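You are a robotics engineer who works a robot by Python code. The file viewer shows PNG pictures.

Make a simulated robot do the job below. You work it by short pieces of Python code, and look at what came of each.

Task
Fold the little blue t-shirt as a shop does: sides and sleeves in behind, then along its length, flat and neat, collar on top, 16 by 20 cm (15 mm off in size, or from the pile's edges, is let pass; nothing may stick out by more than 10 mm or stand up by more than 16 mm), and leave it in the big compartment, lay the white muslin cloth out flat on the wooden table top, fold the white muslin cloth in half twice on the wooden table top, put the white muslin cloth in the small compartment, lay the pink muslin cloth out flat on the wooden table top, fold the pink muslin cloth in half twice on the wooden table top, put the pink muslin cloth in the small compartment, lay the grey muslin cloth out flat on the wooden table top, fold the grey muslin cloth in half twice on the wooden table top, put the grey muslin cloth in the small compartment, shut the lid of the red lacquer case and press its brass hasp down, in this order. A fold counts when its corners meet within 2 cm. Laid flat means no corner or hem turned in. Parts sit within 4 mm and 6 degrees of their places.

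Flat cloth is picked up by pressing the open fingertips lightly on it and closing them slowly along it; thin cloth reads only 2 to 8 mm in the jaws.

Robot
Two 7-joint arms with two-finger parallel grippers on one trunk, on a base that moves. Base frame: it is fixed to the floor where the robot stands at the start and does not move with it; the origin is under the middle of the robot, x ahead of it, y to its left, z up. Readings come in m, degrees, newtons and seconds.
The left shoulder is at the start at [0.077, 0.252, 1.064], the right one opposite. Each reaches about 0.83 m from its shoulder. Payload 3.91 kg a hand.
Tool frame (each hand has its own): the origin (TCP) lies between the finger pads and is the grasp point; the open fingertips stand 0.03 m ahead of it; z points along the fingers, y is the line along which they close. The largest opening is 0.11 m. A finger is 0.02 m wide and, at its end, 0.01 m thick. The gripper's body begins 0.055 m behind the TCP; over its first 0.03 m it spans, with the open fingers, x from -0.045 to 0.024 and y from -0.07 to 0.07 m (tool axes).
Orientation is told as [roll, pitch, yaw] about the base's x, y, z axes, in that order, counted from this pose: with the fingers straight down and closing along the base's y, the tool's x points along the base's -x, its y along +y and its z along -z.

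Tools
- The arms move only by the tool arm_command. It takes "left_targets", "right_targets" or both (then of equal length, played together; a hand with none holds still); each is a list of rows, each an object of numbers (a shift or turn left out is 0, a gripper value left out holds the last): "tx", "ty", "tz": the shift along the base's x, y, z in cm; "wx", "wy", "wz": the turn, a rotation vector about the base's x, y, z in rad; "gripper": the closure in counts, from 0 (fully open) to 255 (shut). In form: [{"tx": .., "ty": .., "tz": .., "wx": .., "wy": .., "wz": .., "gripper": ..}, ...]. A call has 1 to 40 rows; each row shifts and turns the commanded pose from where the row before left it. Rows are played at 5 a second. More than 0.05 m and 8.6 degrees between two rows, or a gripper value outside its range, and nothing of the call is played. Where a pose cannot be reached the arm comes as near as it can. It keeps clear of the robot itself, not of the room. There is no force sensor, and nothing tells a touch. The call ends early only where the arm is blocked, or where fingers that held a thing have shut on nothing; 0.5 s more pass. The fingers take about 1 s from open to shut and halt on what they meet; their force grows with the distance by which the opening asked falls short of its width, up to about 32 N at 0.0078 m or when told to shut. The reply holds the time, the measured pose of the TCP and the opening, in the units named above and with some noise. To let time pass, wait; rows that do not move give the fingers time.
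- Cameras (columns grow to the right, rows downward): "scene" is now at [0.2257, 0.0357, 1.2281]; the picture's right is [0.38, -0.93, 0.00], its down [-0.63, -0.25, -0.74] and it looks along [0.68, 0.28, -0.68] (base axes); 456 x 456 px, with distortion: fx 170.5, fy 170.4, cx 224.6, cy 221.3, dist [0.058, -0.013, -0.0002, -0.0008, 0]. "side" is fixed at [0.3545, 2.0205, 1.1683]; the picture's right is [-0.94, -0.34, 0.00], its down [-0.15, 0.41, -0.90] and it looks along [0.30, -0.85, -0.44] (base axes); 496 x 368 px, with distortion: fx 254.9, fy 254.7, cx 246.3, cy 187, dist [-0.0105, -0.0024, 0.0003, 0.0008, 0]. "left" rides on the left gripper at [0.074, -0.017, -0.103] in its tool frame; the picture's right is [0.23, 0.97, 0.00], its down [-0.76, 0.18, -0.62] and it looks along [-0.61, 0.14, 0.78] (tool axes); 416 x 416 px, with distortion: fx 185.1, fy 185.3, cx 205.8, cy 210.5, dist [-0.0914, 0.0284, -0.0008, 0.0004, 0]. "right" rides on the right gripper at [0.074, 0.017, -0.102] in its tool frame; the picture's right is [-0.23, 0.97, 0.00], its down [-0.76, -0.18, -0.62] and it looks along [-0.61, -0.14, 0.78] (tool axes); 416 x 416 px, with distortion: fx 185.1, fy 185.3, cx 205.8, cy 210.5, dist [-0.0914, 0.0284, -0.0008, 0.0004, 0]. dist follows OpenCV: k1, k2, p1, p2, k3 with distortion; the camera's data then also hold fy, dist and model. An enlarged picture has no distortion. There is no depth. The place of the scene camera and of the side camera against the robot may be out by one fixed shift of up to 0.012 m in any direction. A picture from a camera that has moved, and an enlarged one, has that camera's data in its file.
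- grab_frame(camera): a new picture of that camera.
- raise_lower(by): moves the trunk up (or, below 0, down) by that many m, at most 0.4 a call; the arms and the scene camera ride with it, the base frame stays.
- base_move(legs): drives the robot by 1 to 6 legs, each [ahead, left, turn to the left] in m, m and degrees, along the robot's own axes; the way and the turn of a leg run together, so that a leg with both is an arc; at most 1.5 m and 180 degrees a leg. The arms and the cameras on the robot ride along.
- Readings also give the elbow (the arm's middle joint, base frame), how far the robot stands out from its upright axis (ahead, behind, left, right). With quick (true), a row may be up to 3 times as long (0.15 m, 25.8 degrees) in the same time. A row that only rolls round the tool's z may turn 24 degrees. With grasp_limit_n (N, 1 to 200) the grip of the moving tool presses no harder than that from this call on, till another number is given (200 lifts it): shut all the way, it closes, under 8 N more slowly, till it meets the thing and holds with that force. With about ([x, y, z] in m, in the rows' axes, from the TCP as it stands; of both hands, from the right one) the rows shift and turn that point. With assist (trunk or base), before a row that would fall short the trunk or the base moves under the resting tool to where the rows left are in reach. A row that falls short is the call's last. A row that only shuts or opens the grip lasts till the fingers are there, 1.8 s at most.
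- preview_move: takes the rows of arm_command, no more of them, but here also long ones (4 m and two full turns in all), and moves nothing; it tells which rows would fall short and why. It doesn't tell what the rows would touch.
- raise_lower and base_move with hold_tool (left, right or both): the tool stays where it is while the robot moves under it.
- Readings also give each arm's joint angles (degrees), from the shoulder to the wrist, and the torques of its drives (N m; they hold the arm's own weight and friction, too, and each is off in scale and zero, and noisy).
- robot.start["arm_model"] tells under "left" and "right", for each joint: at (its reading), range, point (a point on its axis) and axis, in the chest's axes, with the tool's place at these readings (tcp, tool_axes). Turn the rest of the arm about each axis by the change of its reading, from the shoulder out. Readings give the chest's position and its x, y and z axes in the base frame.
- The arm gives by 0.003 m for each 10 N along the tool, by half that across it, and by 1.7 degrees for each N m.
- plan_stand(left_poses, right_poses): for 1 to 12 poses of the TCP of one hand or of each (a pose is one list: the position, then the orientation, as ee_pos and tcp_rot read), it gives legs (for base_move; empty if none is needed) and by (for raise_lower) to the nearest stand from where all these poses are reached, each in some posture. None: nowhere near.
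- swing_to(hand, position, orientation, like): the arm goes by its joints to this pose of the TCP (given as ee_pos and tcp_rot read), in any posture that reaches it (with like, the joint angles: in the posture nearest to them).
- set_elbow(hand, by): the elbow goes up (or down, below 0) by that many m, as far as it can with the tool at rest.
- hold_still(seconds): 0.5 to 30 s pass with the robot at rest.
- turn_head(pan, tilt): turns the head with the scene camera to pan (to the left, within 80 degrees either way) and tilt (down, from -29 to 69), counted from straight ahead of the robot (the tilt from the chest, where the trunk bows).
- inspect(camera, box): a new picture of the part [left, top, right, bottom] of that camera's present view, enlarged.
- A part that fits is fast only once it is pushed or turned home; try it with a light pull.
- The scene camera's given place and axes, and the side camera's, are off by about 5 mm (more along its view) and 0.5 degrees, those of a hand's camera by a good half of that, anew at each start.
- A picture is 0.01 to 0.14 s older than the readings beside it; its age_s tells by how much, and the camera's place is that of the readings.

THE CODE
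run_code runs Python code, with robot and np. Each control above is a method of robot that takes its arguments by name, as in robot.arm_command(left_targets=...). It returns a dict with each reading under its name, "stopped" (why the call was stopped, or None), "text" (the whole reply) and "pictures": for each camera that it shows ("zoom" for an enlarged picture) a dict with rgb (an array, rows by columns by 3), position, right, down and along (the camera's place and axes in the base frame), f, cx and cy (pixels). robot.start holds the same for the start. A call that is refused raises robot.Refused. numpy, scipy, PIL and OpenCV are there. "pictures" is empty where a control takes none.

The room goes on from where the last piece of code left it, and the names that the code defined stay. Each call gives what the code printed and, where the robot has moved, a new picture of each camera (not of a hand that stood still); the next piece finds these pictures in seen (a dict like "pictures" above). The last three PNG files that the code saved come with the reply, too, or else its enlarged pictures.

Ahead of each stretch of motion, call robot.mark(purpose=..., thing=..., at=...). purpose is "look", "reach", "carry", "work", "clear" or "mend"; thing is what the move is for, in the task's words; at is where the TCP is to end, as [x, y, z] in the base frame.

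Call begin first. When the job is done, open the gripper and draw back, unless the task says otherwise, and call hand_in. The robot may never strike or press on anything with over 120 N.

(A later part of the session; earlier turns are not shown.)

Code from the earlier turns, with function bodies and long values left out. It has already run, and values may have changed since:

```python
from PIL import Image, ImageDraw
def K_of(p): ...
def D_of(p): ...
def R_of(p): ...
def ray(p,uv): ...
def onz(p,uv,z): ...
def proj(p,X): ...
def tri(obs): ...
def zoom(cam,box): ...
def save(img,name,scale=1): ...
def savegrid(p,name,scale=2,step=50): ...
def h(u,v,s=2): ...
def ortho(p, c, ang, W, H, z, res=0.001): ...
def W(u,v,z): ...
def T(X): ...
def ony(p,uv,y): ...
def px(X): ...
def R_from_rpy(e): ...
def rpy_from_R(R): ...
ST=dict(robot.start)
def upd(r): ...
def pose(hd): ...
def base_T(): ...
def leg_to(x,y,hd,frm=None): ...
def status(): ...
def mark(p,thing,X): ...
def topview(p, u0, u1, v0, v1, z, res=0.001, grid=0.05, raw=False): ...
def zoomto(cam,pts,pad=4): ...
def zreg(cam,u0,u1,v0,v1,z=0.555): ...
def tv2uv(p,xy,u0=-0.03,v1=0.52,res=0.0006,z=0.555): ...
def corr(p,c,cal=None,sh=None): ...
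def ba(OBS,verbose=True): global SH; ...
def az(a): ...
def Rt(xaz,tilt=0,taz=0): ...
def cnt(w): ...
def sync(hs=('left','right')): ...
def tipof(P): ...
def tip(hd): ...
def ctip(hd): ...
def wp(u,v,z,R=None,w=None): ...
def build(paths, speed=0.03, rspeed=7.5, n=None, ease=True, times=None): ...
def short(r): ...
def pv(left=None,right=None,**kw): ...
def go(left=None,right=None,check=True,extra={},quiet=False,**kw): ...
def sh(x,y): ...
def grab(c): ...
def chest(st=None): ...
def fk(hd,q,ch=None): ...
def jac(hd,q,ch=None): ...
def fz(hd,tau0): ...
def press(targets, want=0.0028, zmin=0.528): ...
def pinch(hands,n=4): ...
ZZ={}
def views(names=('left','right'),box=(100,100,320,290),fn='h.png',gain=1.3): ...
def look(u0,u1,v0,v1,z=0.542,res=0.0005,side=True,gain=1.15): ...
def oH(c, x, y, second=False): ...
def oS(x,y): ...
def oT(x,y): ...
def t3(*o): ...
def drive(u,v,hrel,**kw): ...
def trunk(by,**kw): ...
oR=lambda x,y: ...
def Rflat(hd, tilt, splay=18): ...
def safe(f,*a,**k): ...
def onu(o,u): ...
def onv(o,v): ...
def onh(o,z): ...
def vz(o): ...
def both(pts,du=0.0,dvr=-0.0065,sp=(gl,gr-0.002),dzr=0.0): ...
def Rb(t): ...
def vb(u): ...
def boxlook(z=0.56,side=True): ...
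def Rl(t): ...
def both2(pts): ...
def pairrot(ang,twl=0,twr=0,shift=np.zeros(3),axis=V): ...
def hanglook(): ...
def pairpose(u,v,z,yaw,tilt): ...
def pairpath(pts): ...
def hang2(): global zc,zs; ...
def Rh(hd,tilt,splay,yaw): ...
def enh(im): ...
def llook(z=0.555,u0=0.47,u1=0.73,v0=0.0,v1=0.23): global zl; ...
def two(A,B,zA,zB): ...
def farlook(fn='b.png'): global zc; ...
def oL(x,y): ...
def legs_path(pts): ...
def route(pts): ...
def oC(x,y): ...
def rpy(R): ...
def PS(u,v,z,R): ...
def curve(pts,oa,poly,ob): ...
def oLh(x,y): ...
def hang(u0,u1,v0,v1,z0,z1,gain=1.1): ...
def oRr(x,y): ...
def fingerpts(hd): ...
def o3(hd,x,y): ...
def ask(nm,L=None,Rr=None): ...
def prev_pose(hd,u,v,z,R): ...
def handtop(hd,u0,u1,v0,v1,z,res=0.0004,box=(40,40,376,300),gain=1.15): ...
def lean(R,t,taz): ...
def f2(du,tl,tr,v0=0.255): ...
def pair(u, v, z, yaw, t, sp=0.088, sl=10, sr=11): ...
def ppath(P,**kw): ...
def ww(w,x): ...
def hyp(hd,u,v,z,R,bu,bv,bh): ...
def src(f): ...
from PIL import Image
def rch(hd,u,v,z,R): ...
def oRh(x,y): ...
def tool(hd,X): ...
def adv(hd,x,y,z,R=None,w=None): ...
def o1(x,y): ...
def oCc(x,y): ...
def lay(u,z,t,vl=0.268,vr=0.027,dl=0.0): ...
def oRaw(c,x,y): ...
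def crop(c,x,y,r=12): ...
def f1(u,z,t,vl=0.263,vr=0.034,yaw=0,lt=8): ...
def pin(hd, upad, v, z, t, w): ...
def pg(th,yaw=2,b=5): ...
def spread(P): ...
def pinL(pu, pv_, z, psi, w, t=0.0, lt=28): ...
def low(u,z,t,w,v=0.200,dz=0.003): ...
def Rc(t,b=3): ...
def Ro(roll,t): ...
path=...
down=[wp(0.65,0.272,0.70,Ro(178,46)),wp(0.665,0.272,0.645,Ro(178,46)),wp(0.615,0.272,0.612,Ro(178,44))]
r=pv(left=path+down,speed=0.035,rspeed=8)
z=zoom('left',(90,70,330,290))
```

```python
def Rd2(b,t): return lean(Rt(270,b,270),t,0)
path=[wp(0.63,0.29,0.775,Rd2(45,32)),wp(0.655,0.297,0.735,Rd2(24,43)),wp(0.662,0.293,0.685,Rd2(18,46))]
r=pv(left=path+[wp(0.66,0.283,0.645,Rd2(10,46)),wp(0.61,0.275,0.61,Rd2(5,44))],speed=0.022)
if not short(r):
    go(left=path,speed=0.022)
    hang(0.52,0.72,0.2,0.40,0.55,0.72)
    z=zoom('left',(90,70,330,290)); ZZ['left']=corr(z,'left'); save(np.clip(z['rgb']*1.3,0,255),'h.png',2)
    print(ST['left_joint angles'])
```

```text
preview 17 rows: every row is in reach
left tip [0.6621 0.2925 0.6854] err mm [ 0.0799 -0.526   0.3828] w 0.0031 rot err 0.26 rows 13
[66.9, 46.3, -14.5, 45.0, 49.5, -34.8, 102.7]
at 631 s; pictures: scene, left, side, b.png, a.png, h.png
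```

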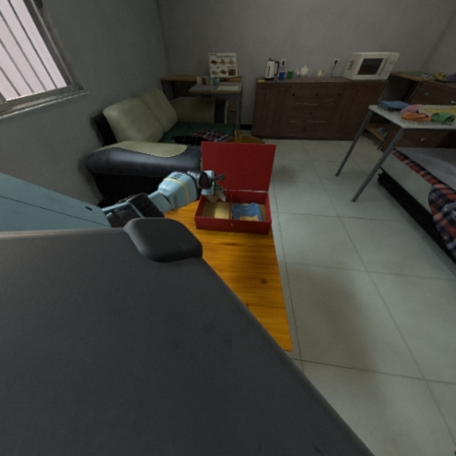

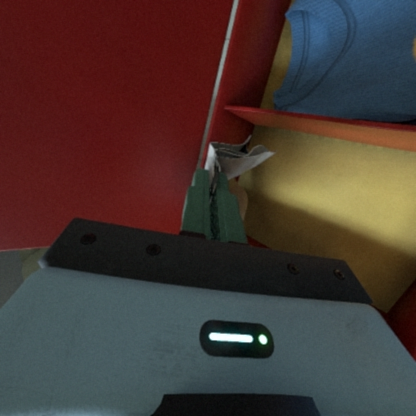

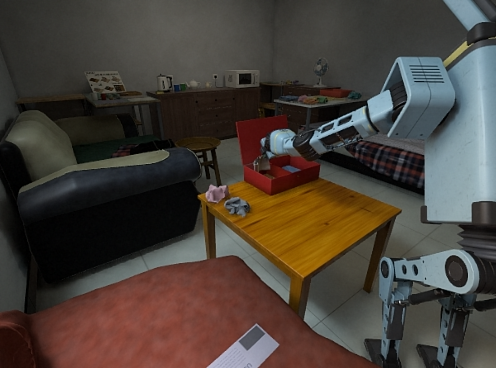

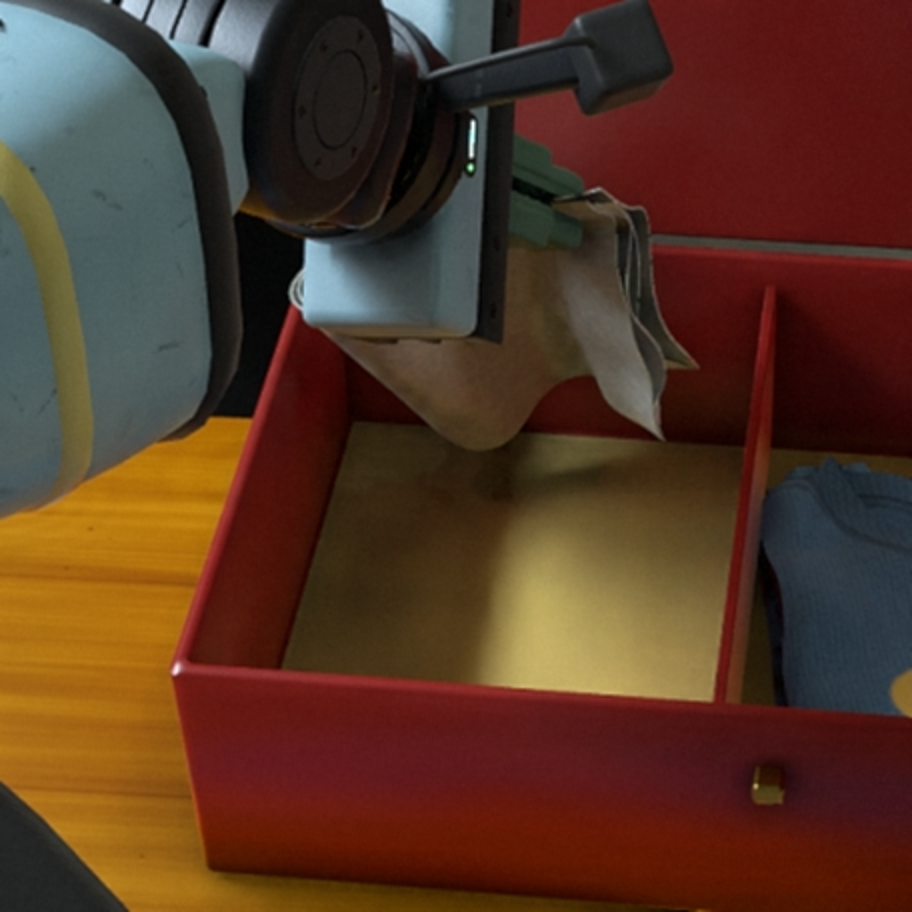

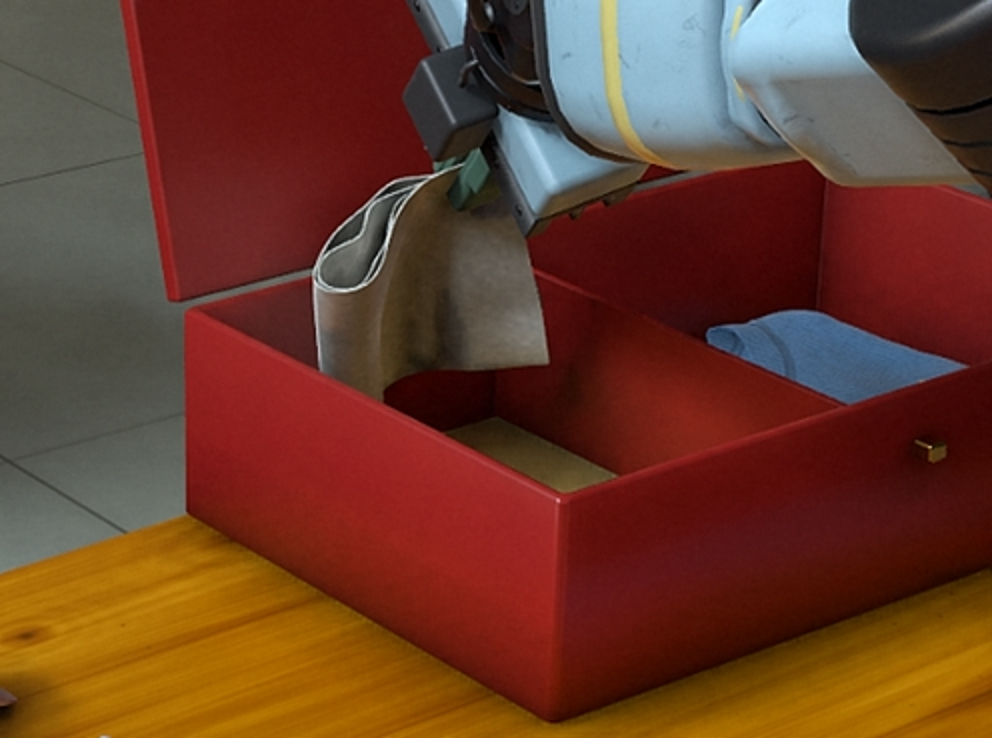

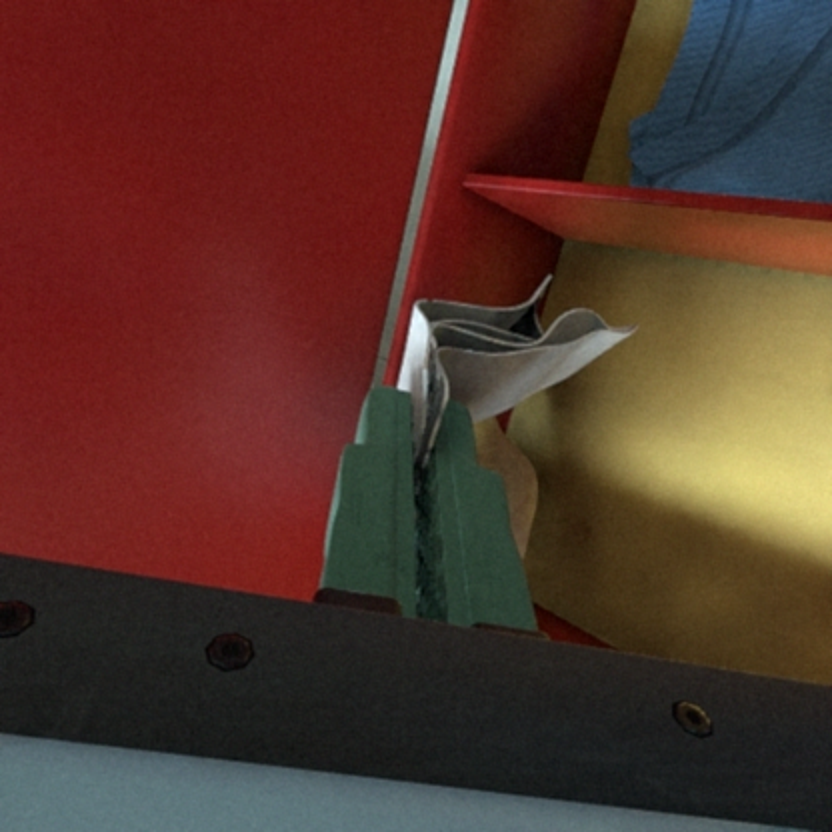

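```python
print('A',t3(oC(664,440),oS(548,363),oLh(637,327)))
print('B',t3(oC(697,367),oLh(551,275)))
print('f2 top',t3(oC(291,292),oS(322,285)))
for u in (0.65,0.665,0.68): print(onu(oC(480,450),u).round(3))
print('case',onh(oC(178,668),0.629),onh(oC(352,422),0.541),onh(oC(744,446),0.541),onh(oLh(563,240),0.541))
```

```text
A (array([0.65  , 0.2532, 0.5971]), array([0.3, 2. , 2.3]))
B (array([0.6846, 0.2438, 0.6037]), array([0.3, 0.3]))
f2 top (array([0.6422, 0.3815, 0.6624]), array([1.8, 1.8]))
[0.65  0.32  0.588]
[0.665 0.323 0.576]
[0.68  0.325 0.563]
case [0.4861 0.3926 0.629 ] [0.7206 0.3829 0.541 ] [0.7175 0.2269 0.541 ] [0.7193 0.2223 0.541 ]
at 631 s; pictures: none, as the robot has not moved
```

```python
path=[wp(0.675,0.283,0.657,Rd2(11,46)),wp(0.672,0.279,0.632,Rd2(7,46)),wp(0.64,0.276,0.622,Rd2(5,45)),wp(0.607,0.274,0.616,Rd2(4,44))]
go(left=path,speed=0.014)
hang(0.52,0.72,0.2,0.40,0.54,0.68)
z=zoom('left',(120,90,330,290)); ZZ['left']=corr(z,'left'); save(np.clip(z['rgb']*1.4,0,255),'h.png',2)
```

```text
left tip [0.6067 0.2741 0.6158] err mm [-0.3214  0.1263 -0.1562] w 0.0031 rot err 0.26 rows 11
at 633 s; pictures: scene, left, side, b.png, a.png, h.png
```

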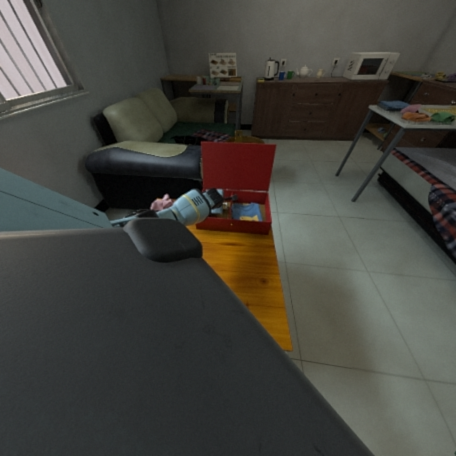

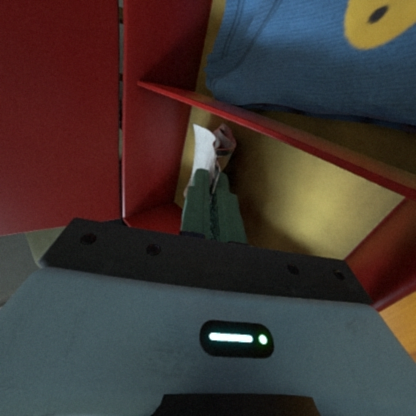

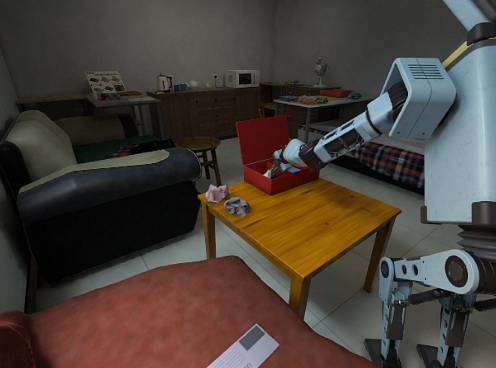

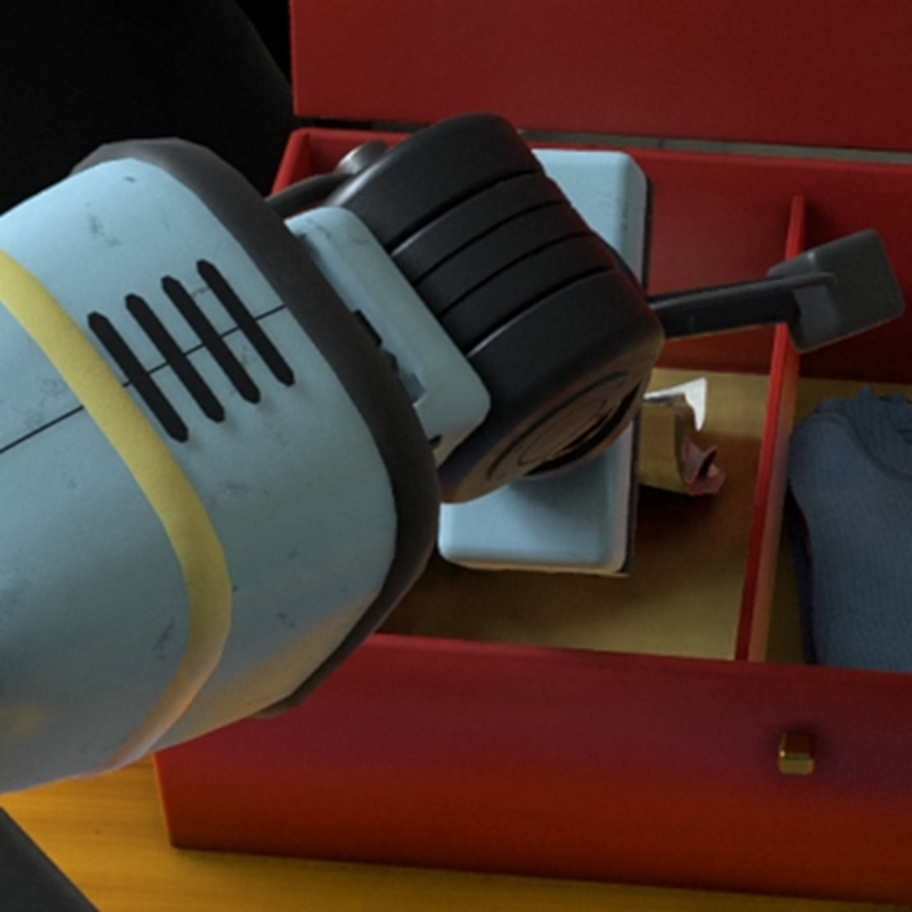

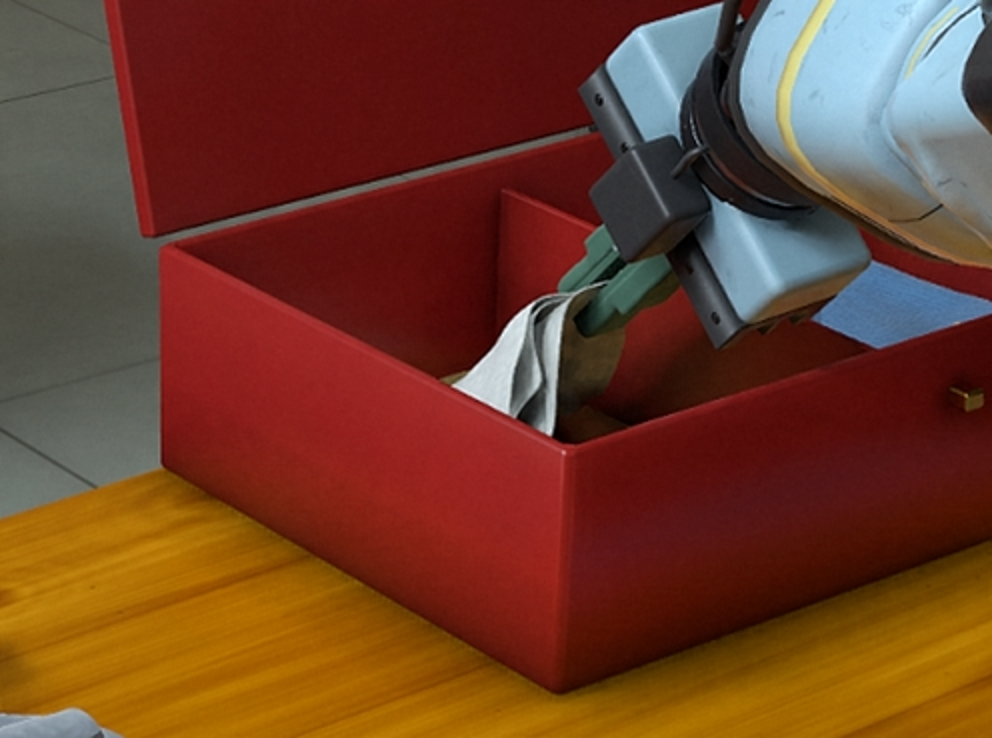

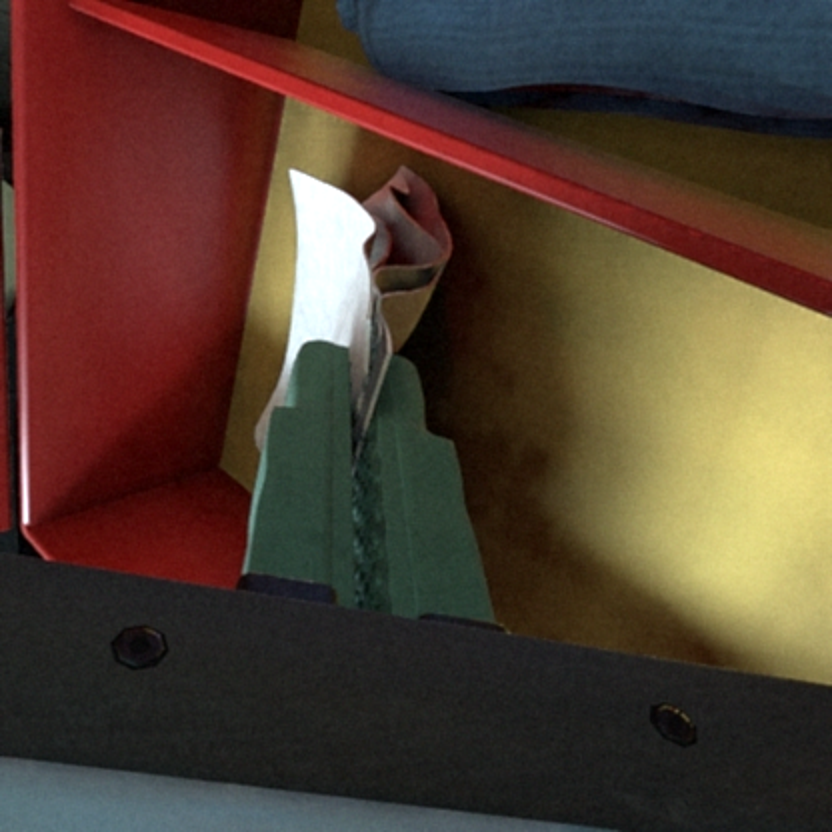

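```python
status()
```

```text
t 633.3 stopped None base [  -0.2914    0.2808 -135.2   ] chest [-0.246   0.236   1.0735] travel [-0.326, 0.188]
left [0.5859 0.2761 0.6374] w 0.0031 q [61.0, 41.3, -21.1, 54.6, 16.0, -43.7, 139.7] elbow [0.1997 0.4451 0.8512]
right [-0.1699 -0.2283  0.7007] w 0.0299 q [124.7, 51.0, -125.3, 112.6, 77.6, -58.6, -10.3] elbow [-0.4247 -0.2873  1.0559]
at 633 s; pictures: none, as the robot has not moved
```

```python
hang(0.48,0.73,0.2,0.4,0.54,0.66)
views(('left',),box=(40,20,376,330))
```

```text
at 633 s; pictures: b.png, a.png, h.png
```

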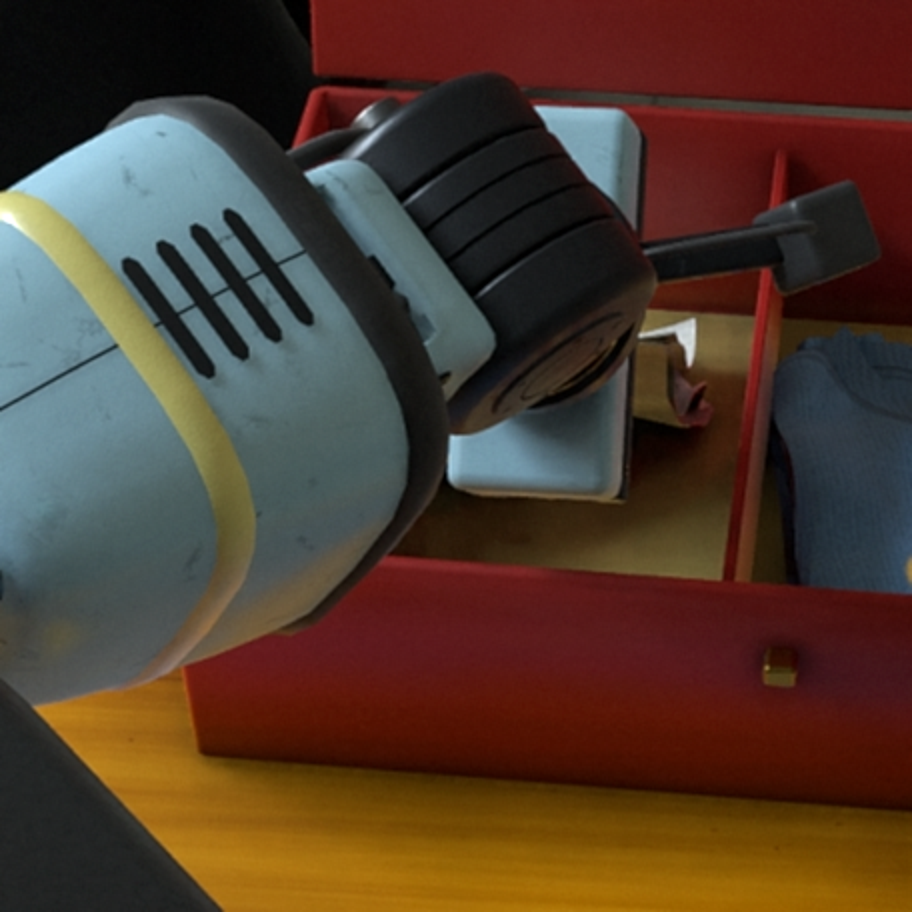

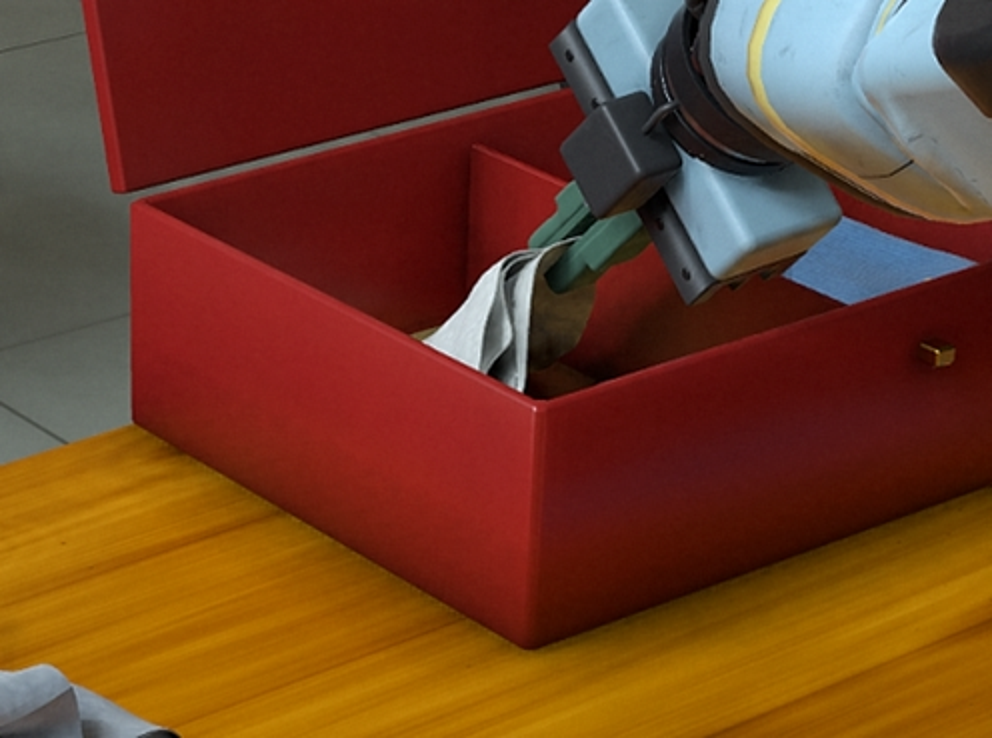

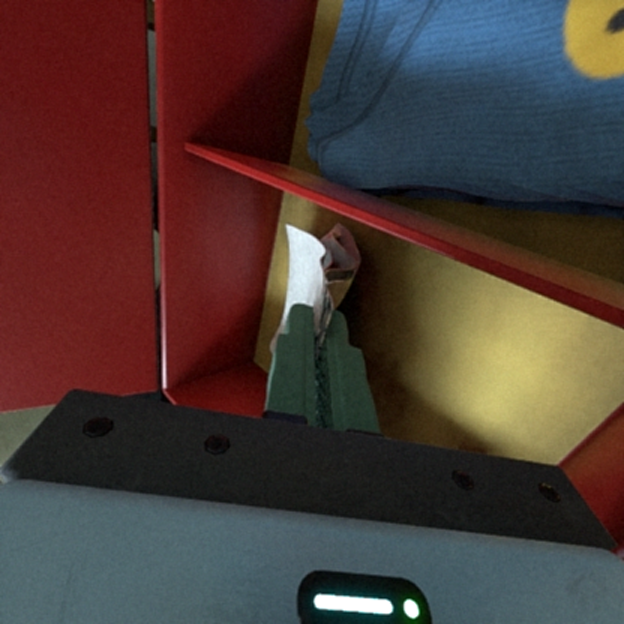

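```python
mark('carry','white muslin cloth',W(0.568,0.276,0.598))
go(left=[wp(0.587,0.275,0.608,Rd2(3,37)),wp(0.568,0.276,0.598,Rd2(2,29))],speed=0.01)
hang(0.48,0.73,0.2,0.4,0.54,0.66)
views(('left',),box=(100,80,320,290))
```

```text
left tip [0.5674 0.2763 0.5981] err mm [-0.5697  0.316   0.1239] w 0.0031 rot err 0.26 rows 6
at 635 s; pictures: scene, left, side, b.png, a.png, h.png
```

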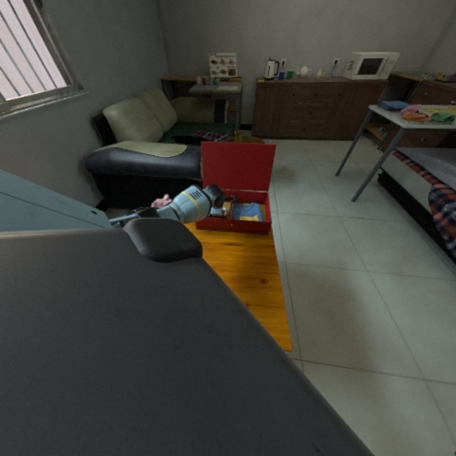

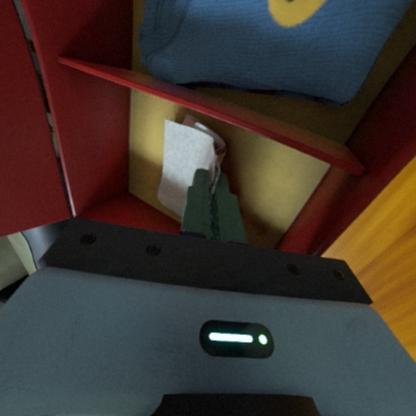

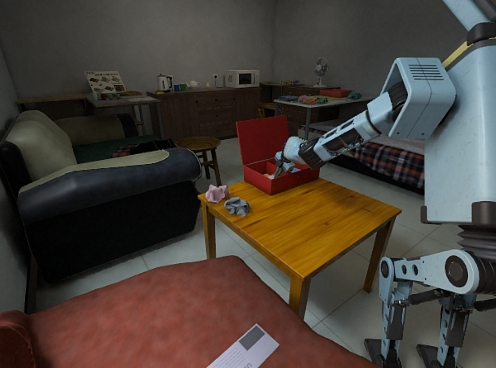

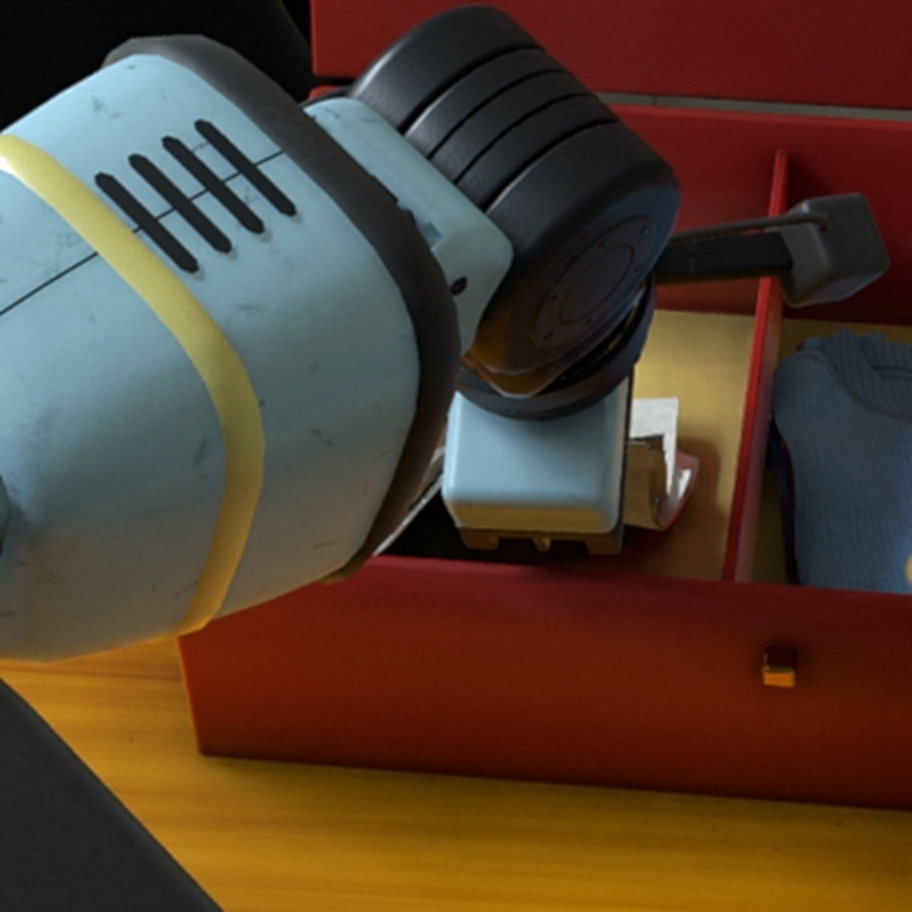

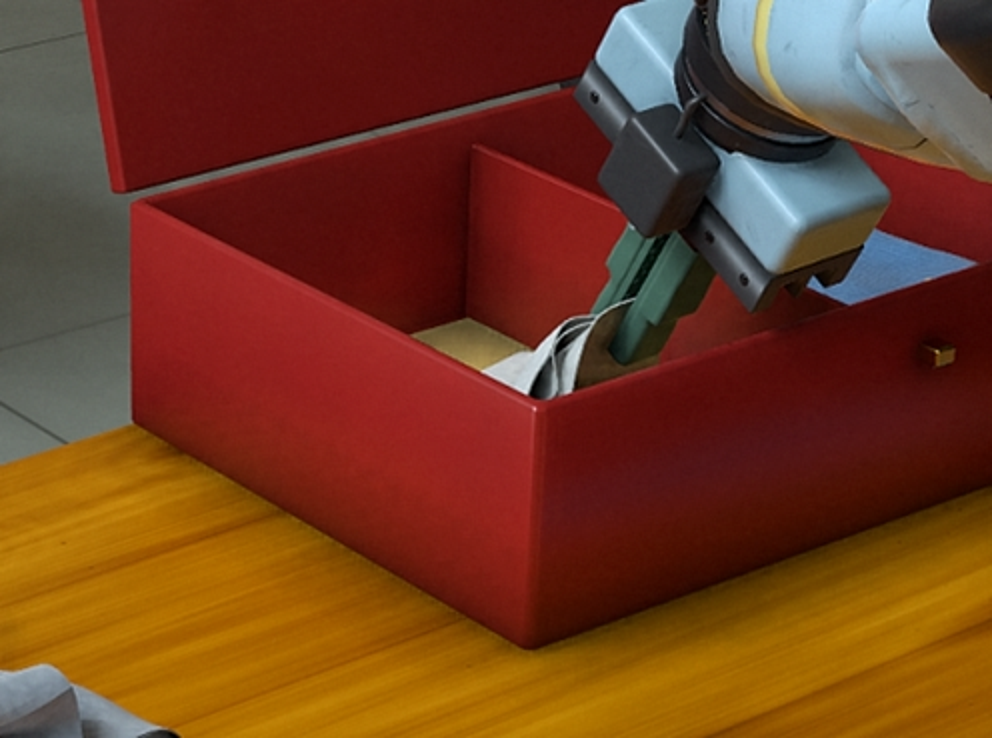

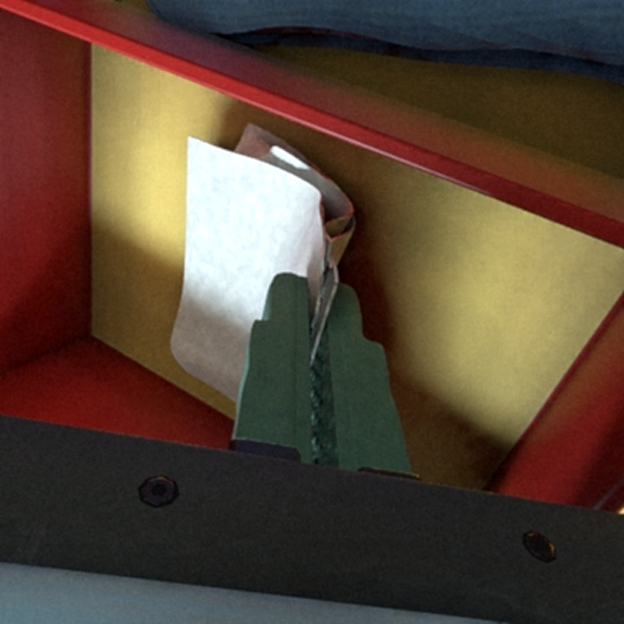

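```python
z=zoom('left',(160,105,250,215)); ZZ['left']=corr(z,'left'); save(np.clip(z['rgb']*1.5,0,255),'a.png',2)
pts=[W(u,v,z_) for u in(0.56,0.66) for v in(0.23,0.28) for z_ in(0.54,0.62)]
ZZ['scene']=corr(zoomto('scene',pts),'scene'); save(np.clip(ZZ['scene']['rgb']*1.5,0,255),'b.png',2)
```

```text
at 635 s; pictures: a.png, b.png
```

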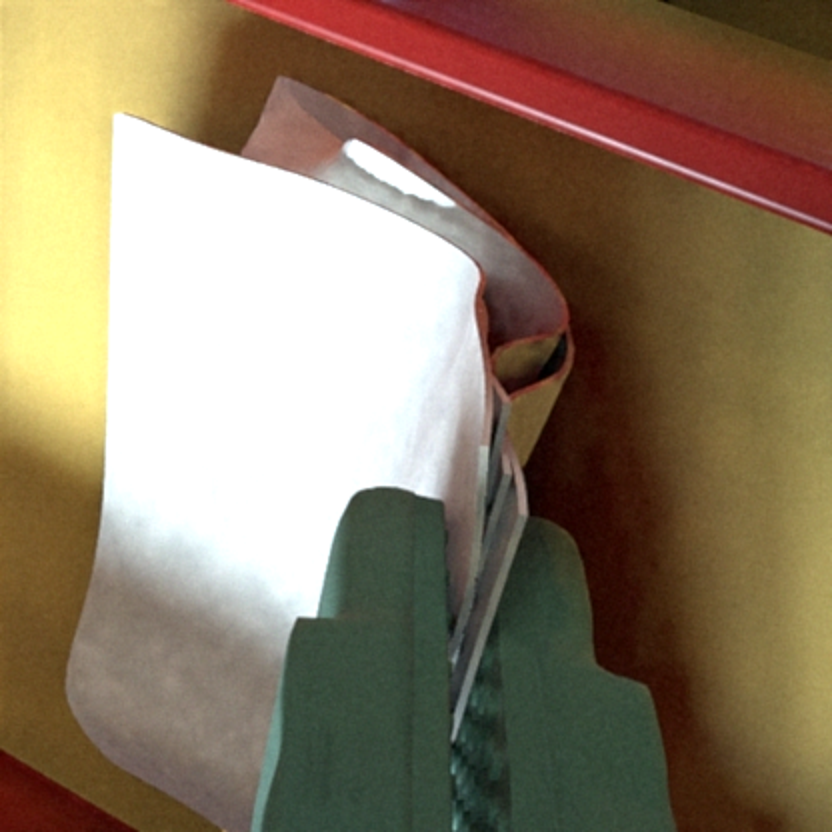

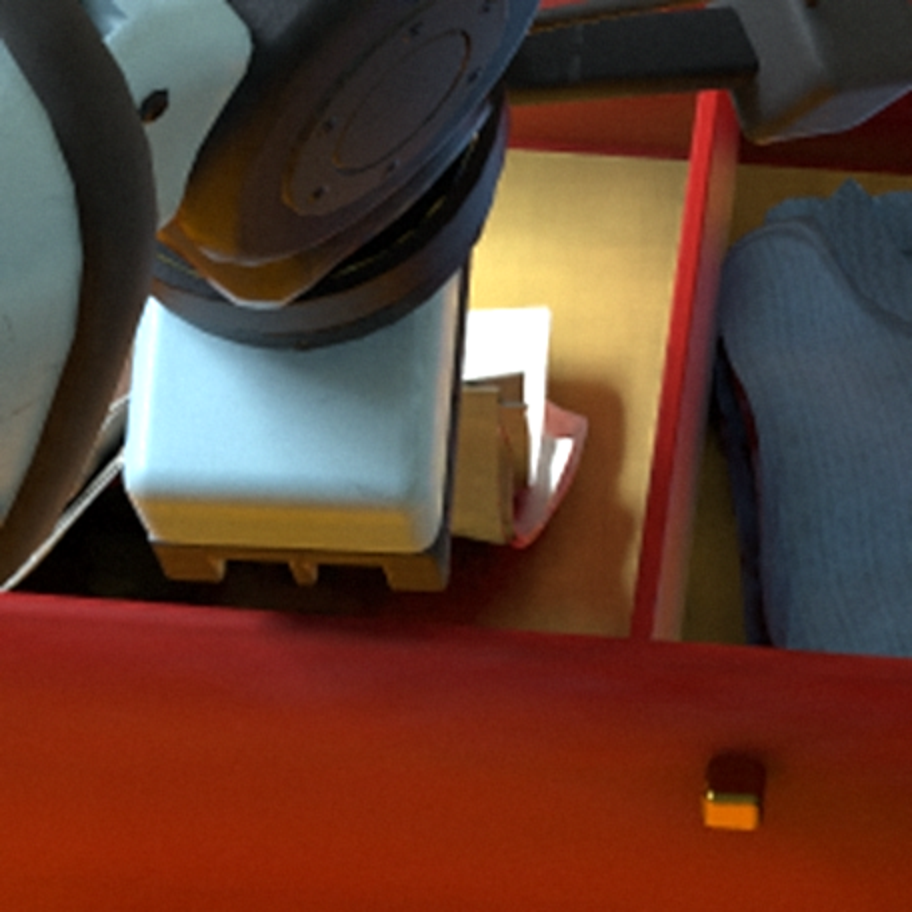

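```python
mark('carry','white muslin cloth',W(0.546,0.277,0.586))
go(left=[wp(0.546,0.277,0.586,Rd2(1,22))],speed=0.008)
hang(0.48,0.73,0.2,0.4,0.54,0.66)
views(('left',),box=(130,90,280,250),gain=1.2)
```

```text
left tip [0.5455 0.2769 0.5859] err mm [-0.5406 -0.1075 -0.1121] w 0.0031 rot err 0.18 rows 5
at 636 s; pictures: scene, left, side, b.png, a.png, h.png
```

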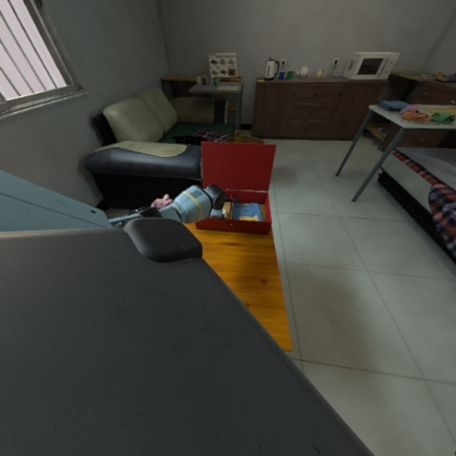

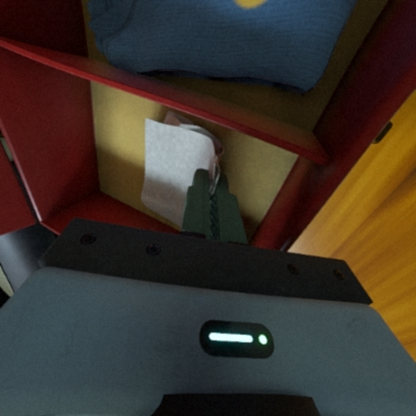

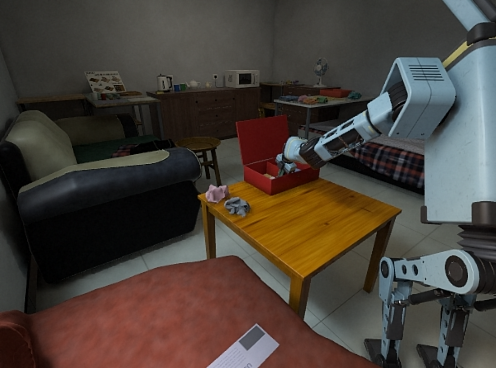

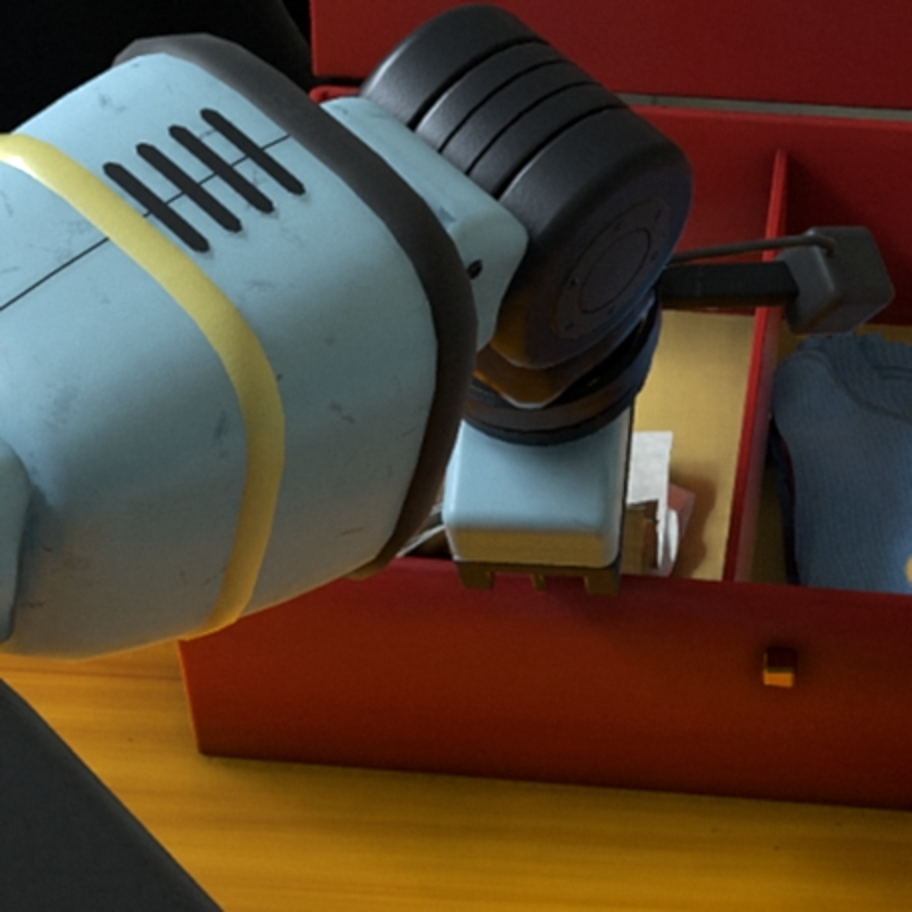

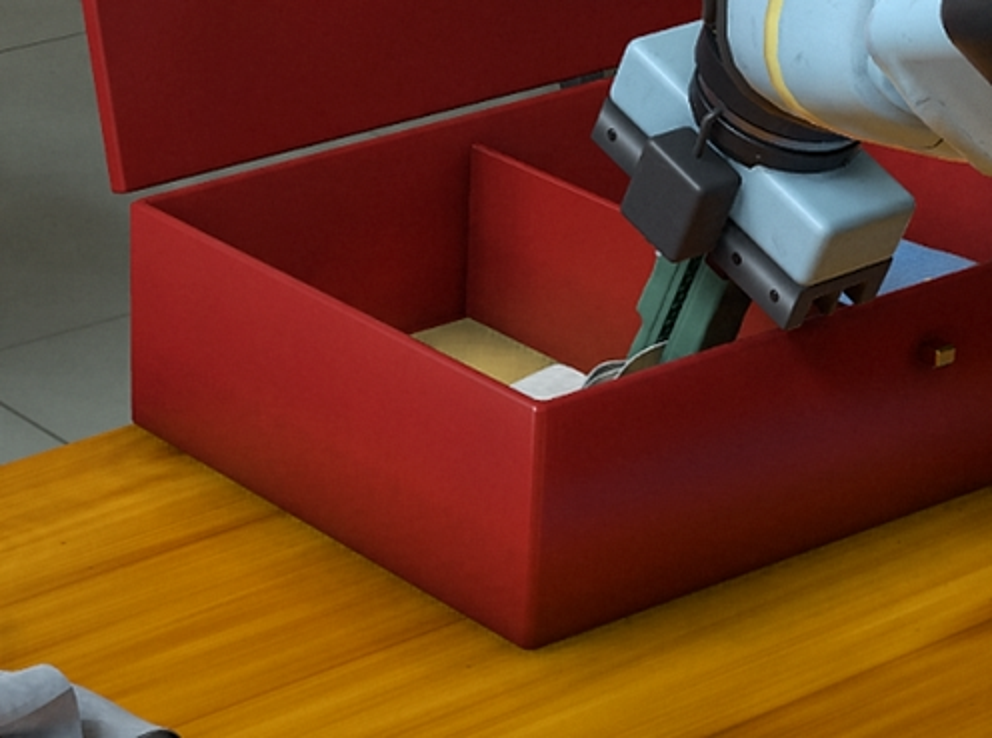

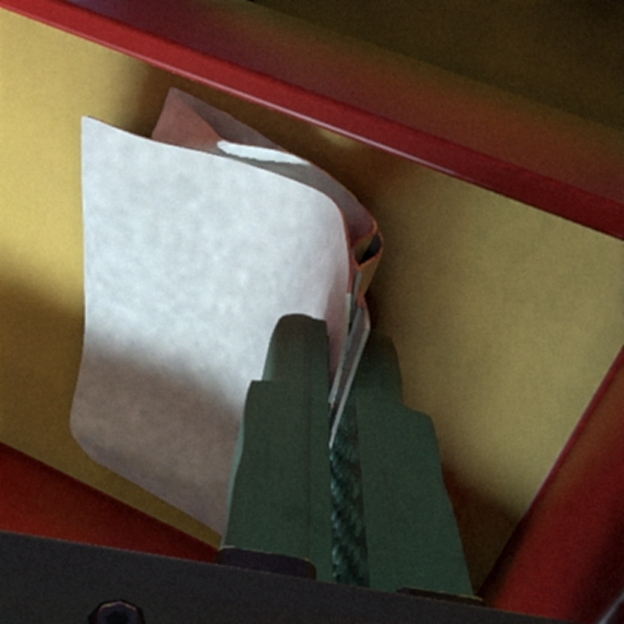

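```python
for nm,(x,y),z_ in(('upper far',(82,117),0.546),('lower far',(172,88),0.543),('upper far +v',(72,432),0.55)):
    print(nm,onh(oH('left',x,y),z_).round(4))
print(t3(oH('left',82,117),oC(671,432)), t3(oH('left',172,88),oC(695,493)))
z=zoom('left',(185,135,240,200)); ZZ['left']=corr(z,'left'); save(np.clip(z['rgb']*1.8,0,255),'a.png',2)
pts=[W(u,v,z_) for u in(0.55,0.63) for v in(0.235,0.27) for z_ in(0.55,0.60)]
ZZ['scene']=corr(zoomto('scene',pts),'scene'); save(np.clip(ZZ['scene']['rgb']*1.6,0,255),'b.png',2)
```

```text
upper far [0.6398 0.2584 0.546 ]
lower far [0.6156 0.2448 0.543 ]
upper far +v [0.6373 0.3593 0.55  ]
(array([0.6278, 0.2525, 0.5605]), array([1.7, 1.7])) (array([0.6145, 0.2431, 0.5436]), array([1.6, 1.6]))
at 636 s; pictures: a.png, b.png
```

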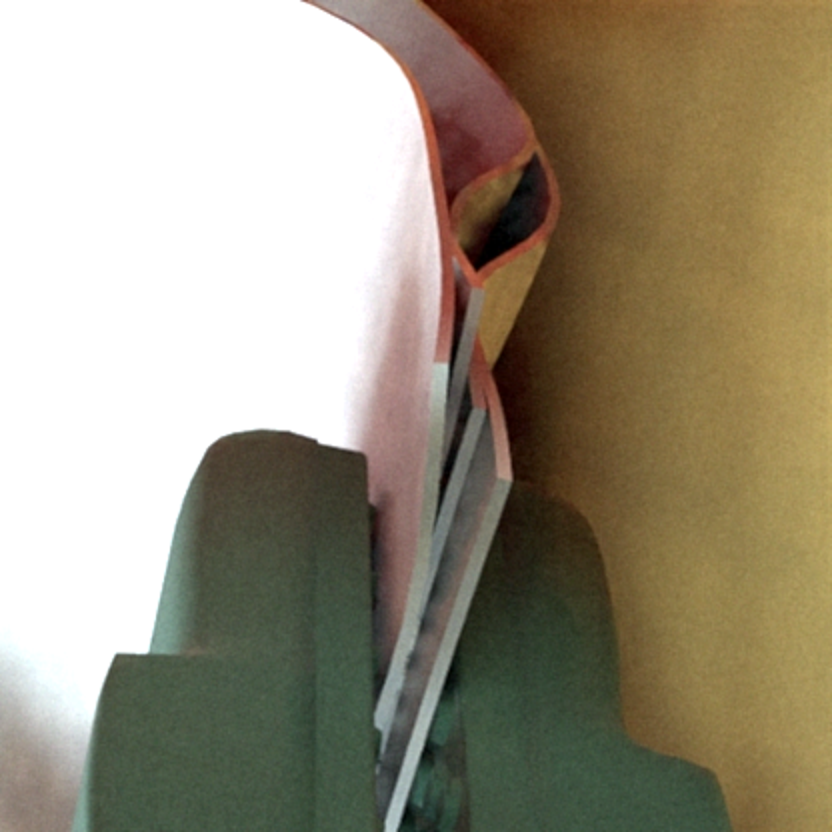

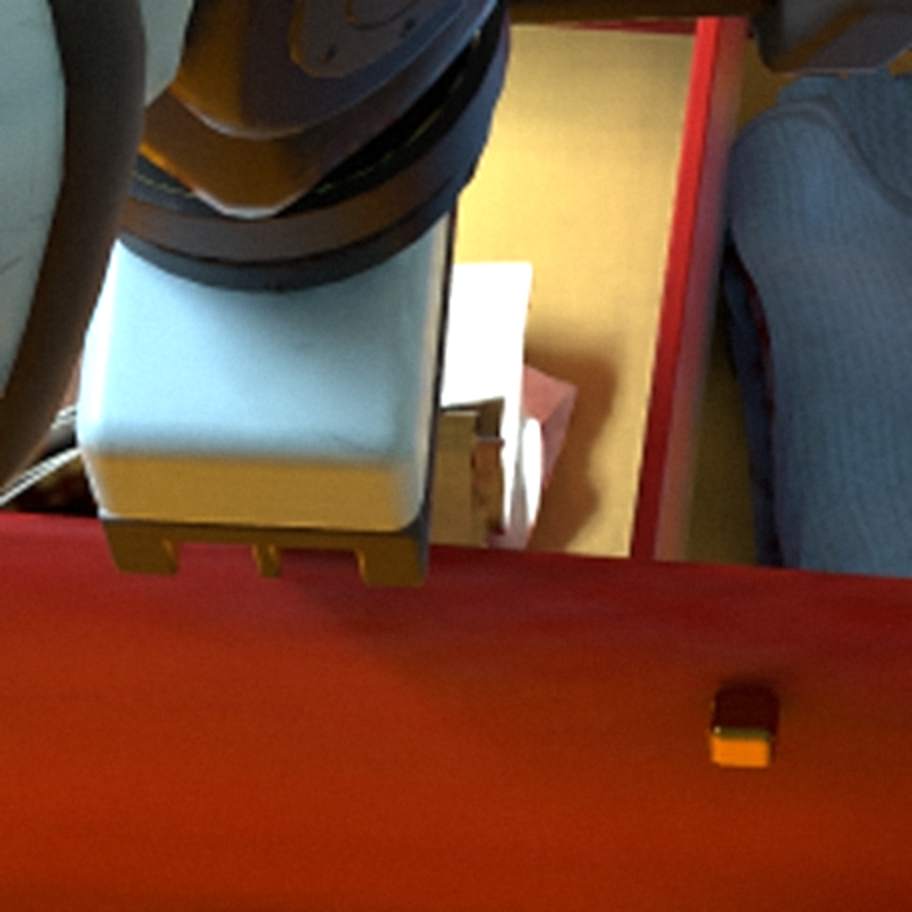

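```python
Lc={'L1':(442,363),'L2':(478,288),'L3':(477,407),'L4':(503,480)}
Sc=[(475,412),(503,400),(500,440),(478,403)]
for k,p in Lc.items():
    for s in Sc:
        X,e=t3(oLh(*p),oC(*s)); print(k,s,X.round(4),e,tool('left',X))
print(tip('left'))
```

```text
L1 (475, 412) [0.5423 0.2536 0.6027] [0.5 0.5] [ 0.0236 -0.0033 -0.0164]
L1 (503, 400) [0.5403 0.2499 0.6084] [1.8 1.8] [ 0.0273 -0.0036 -0.0224]
L1 (500, 440) [0.5418 0.2519 0.5994] [3.4 3.4] [ 0.0252 -0.0016 -0.0136]
L1 (478, 403) [0.5418 0.2529 0.605 ] [0.3 0.3] [ 0.0243 -0.0037 -0.0187]
L2 (475, 412) [0.5427 0.2519 0.6009] [1.6 1.6] [ 0.0252 -0.003  -0.0146]
L2 (503, 400) [0.5409 0.2484 0.6066] [0.2 0.2] [ 0.0288 -0.0034 -0.0204]
L2 (500, 440) [0.5425 0.2503 0.5972] [1.4 1.4] [ 0.0267 -0.0014 -0.0111]
L2 (478, 403) [0.5422 0.2512 0.6033] [1.7 1.7] [ 0.026  -0.0035 -0.0169]
L3 (475, 412) [0.539  0.2535 0.606 ] [0.7 0.7] [ 0.0237 -0.0015 -0.0207]
L3 (503, 400) [0.5372 0.2499 0.6115] [2. 2.] [ 0.0275 -0.0019 -0.0264]
L3 (500, 440) [0.5384 0.2518 0.6028] [3.7 3.7] [ 0.0254  0.0003 -0.018 ]
L3 (478, 403) [0.5386 0.2528 0.6082] [0.5 0.5] [ 0.0245 -0.0019 -0.0229]
L4 (475, 412) [0.5354 0.2539 0.6101] [1.7 1.7] [ 0.0234  0.0003 -0.0259]
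L4 (503, 400) [0.5338 0.2502 0.6155] [2.9 2.9] [ 0.0272 -0.0002 -0.0314]
L4 (500, 440) [0.5346 0.2522 0.6072] [4.6 4.6] [ 0.0251  0.0021 -0.0234]
L4 (478, 403) [0.5351 0.2532 0.6122] [1.4 1.4] [ 0.0242 -0.0001 -0.0279]
[0.5455 0.2769 0.5859]
at 636 s; pictures: none, as the robot has not moved
```

```python
views(('left',),box=(130,90,300,260),gain=1.5)
p=ZZ['left']; im=Image.open('h.png').convert('RGB'); d=ImageDraw.Draw(im)
for u in(0.488,0.50):
    q=proj(p,np.array([W(u,v,0.541) for v in np.linspace(0.222,0.387,12)]))*1.5
    for x,y in q: d.ellipse([x-2,y-2,x+2,y+2],fill=(0,255,0))
im=im.resize((1000,1000),Image.BICUBIC); im.save('h.png')
```

```text
at 636 s; pictures: h.png
```

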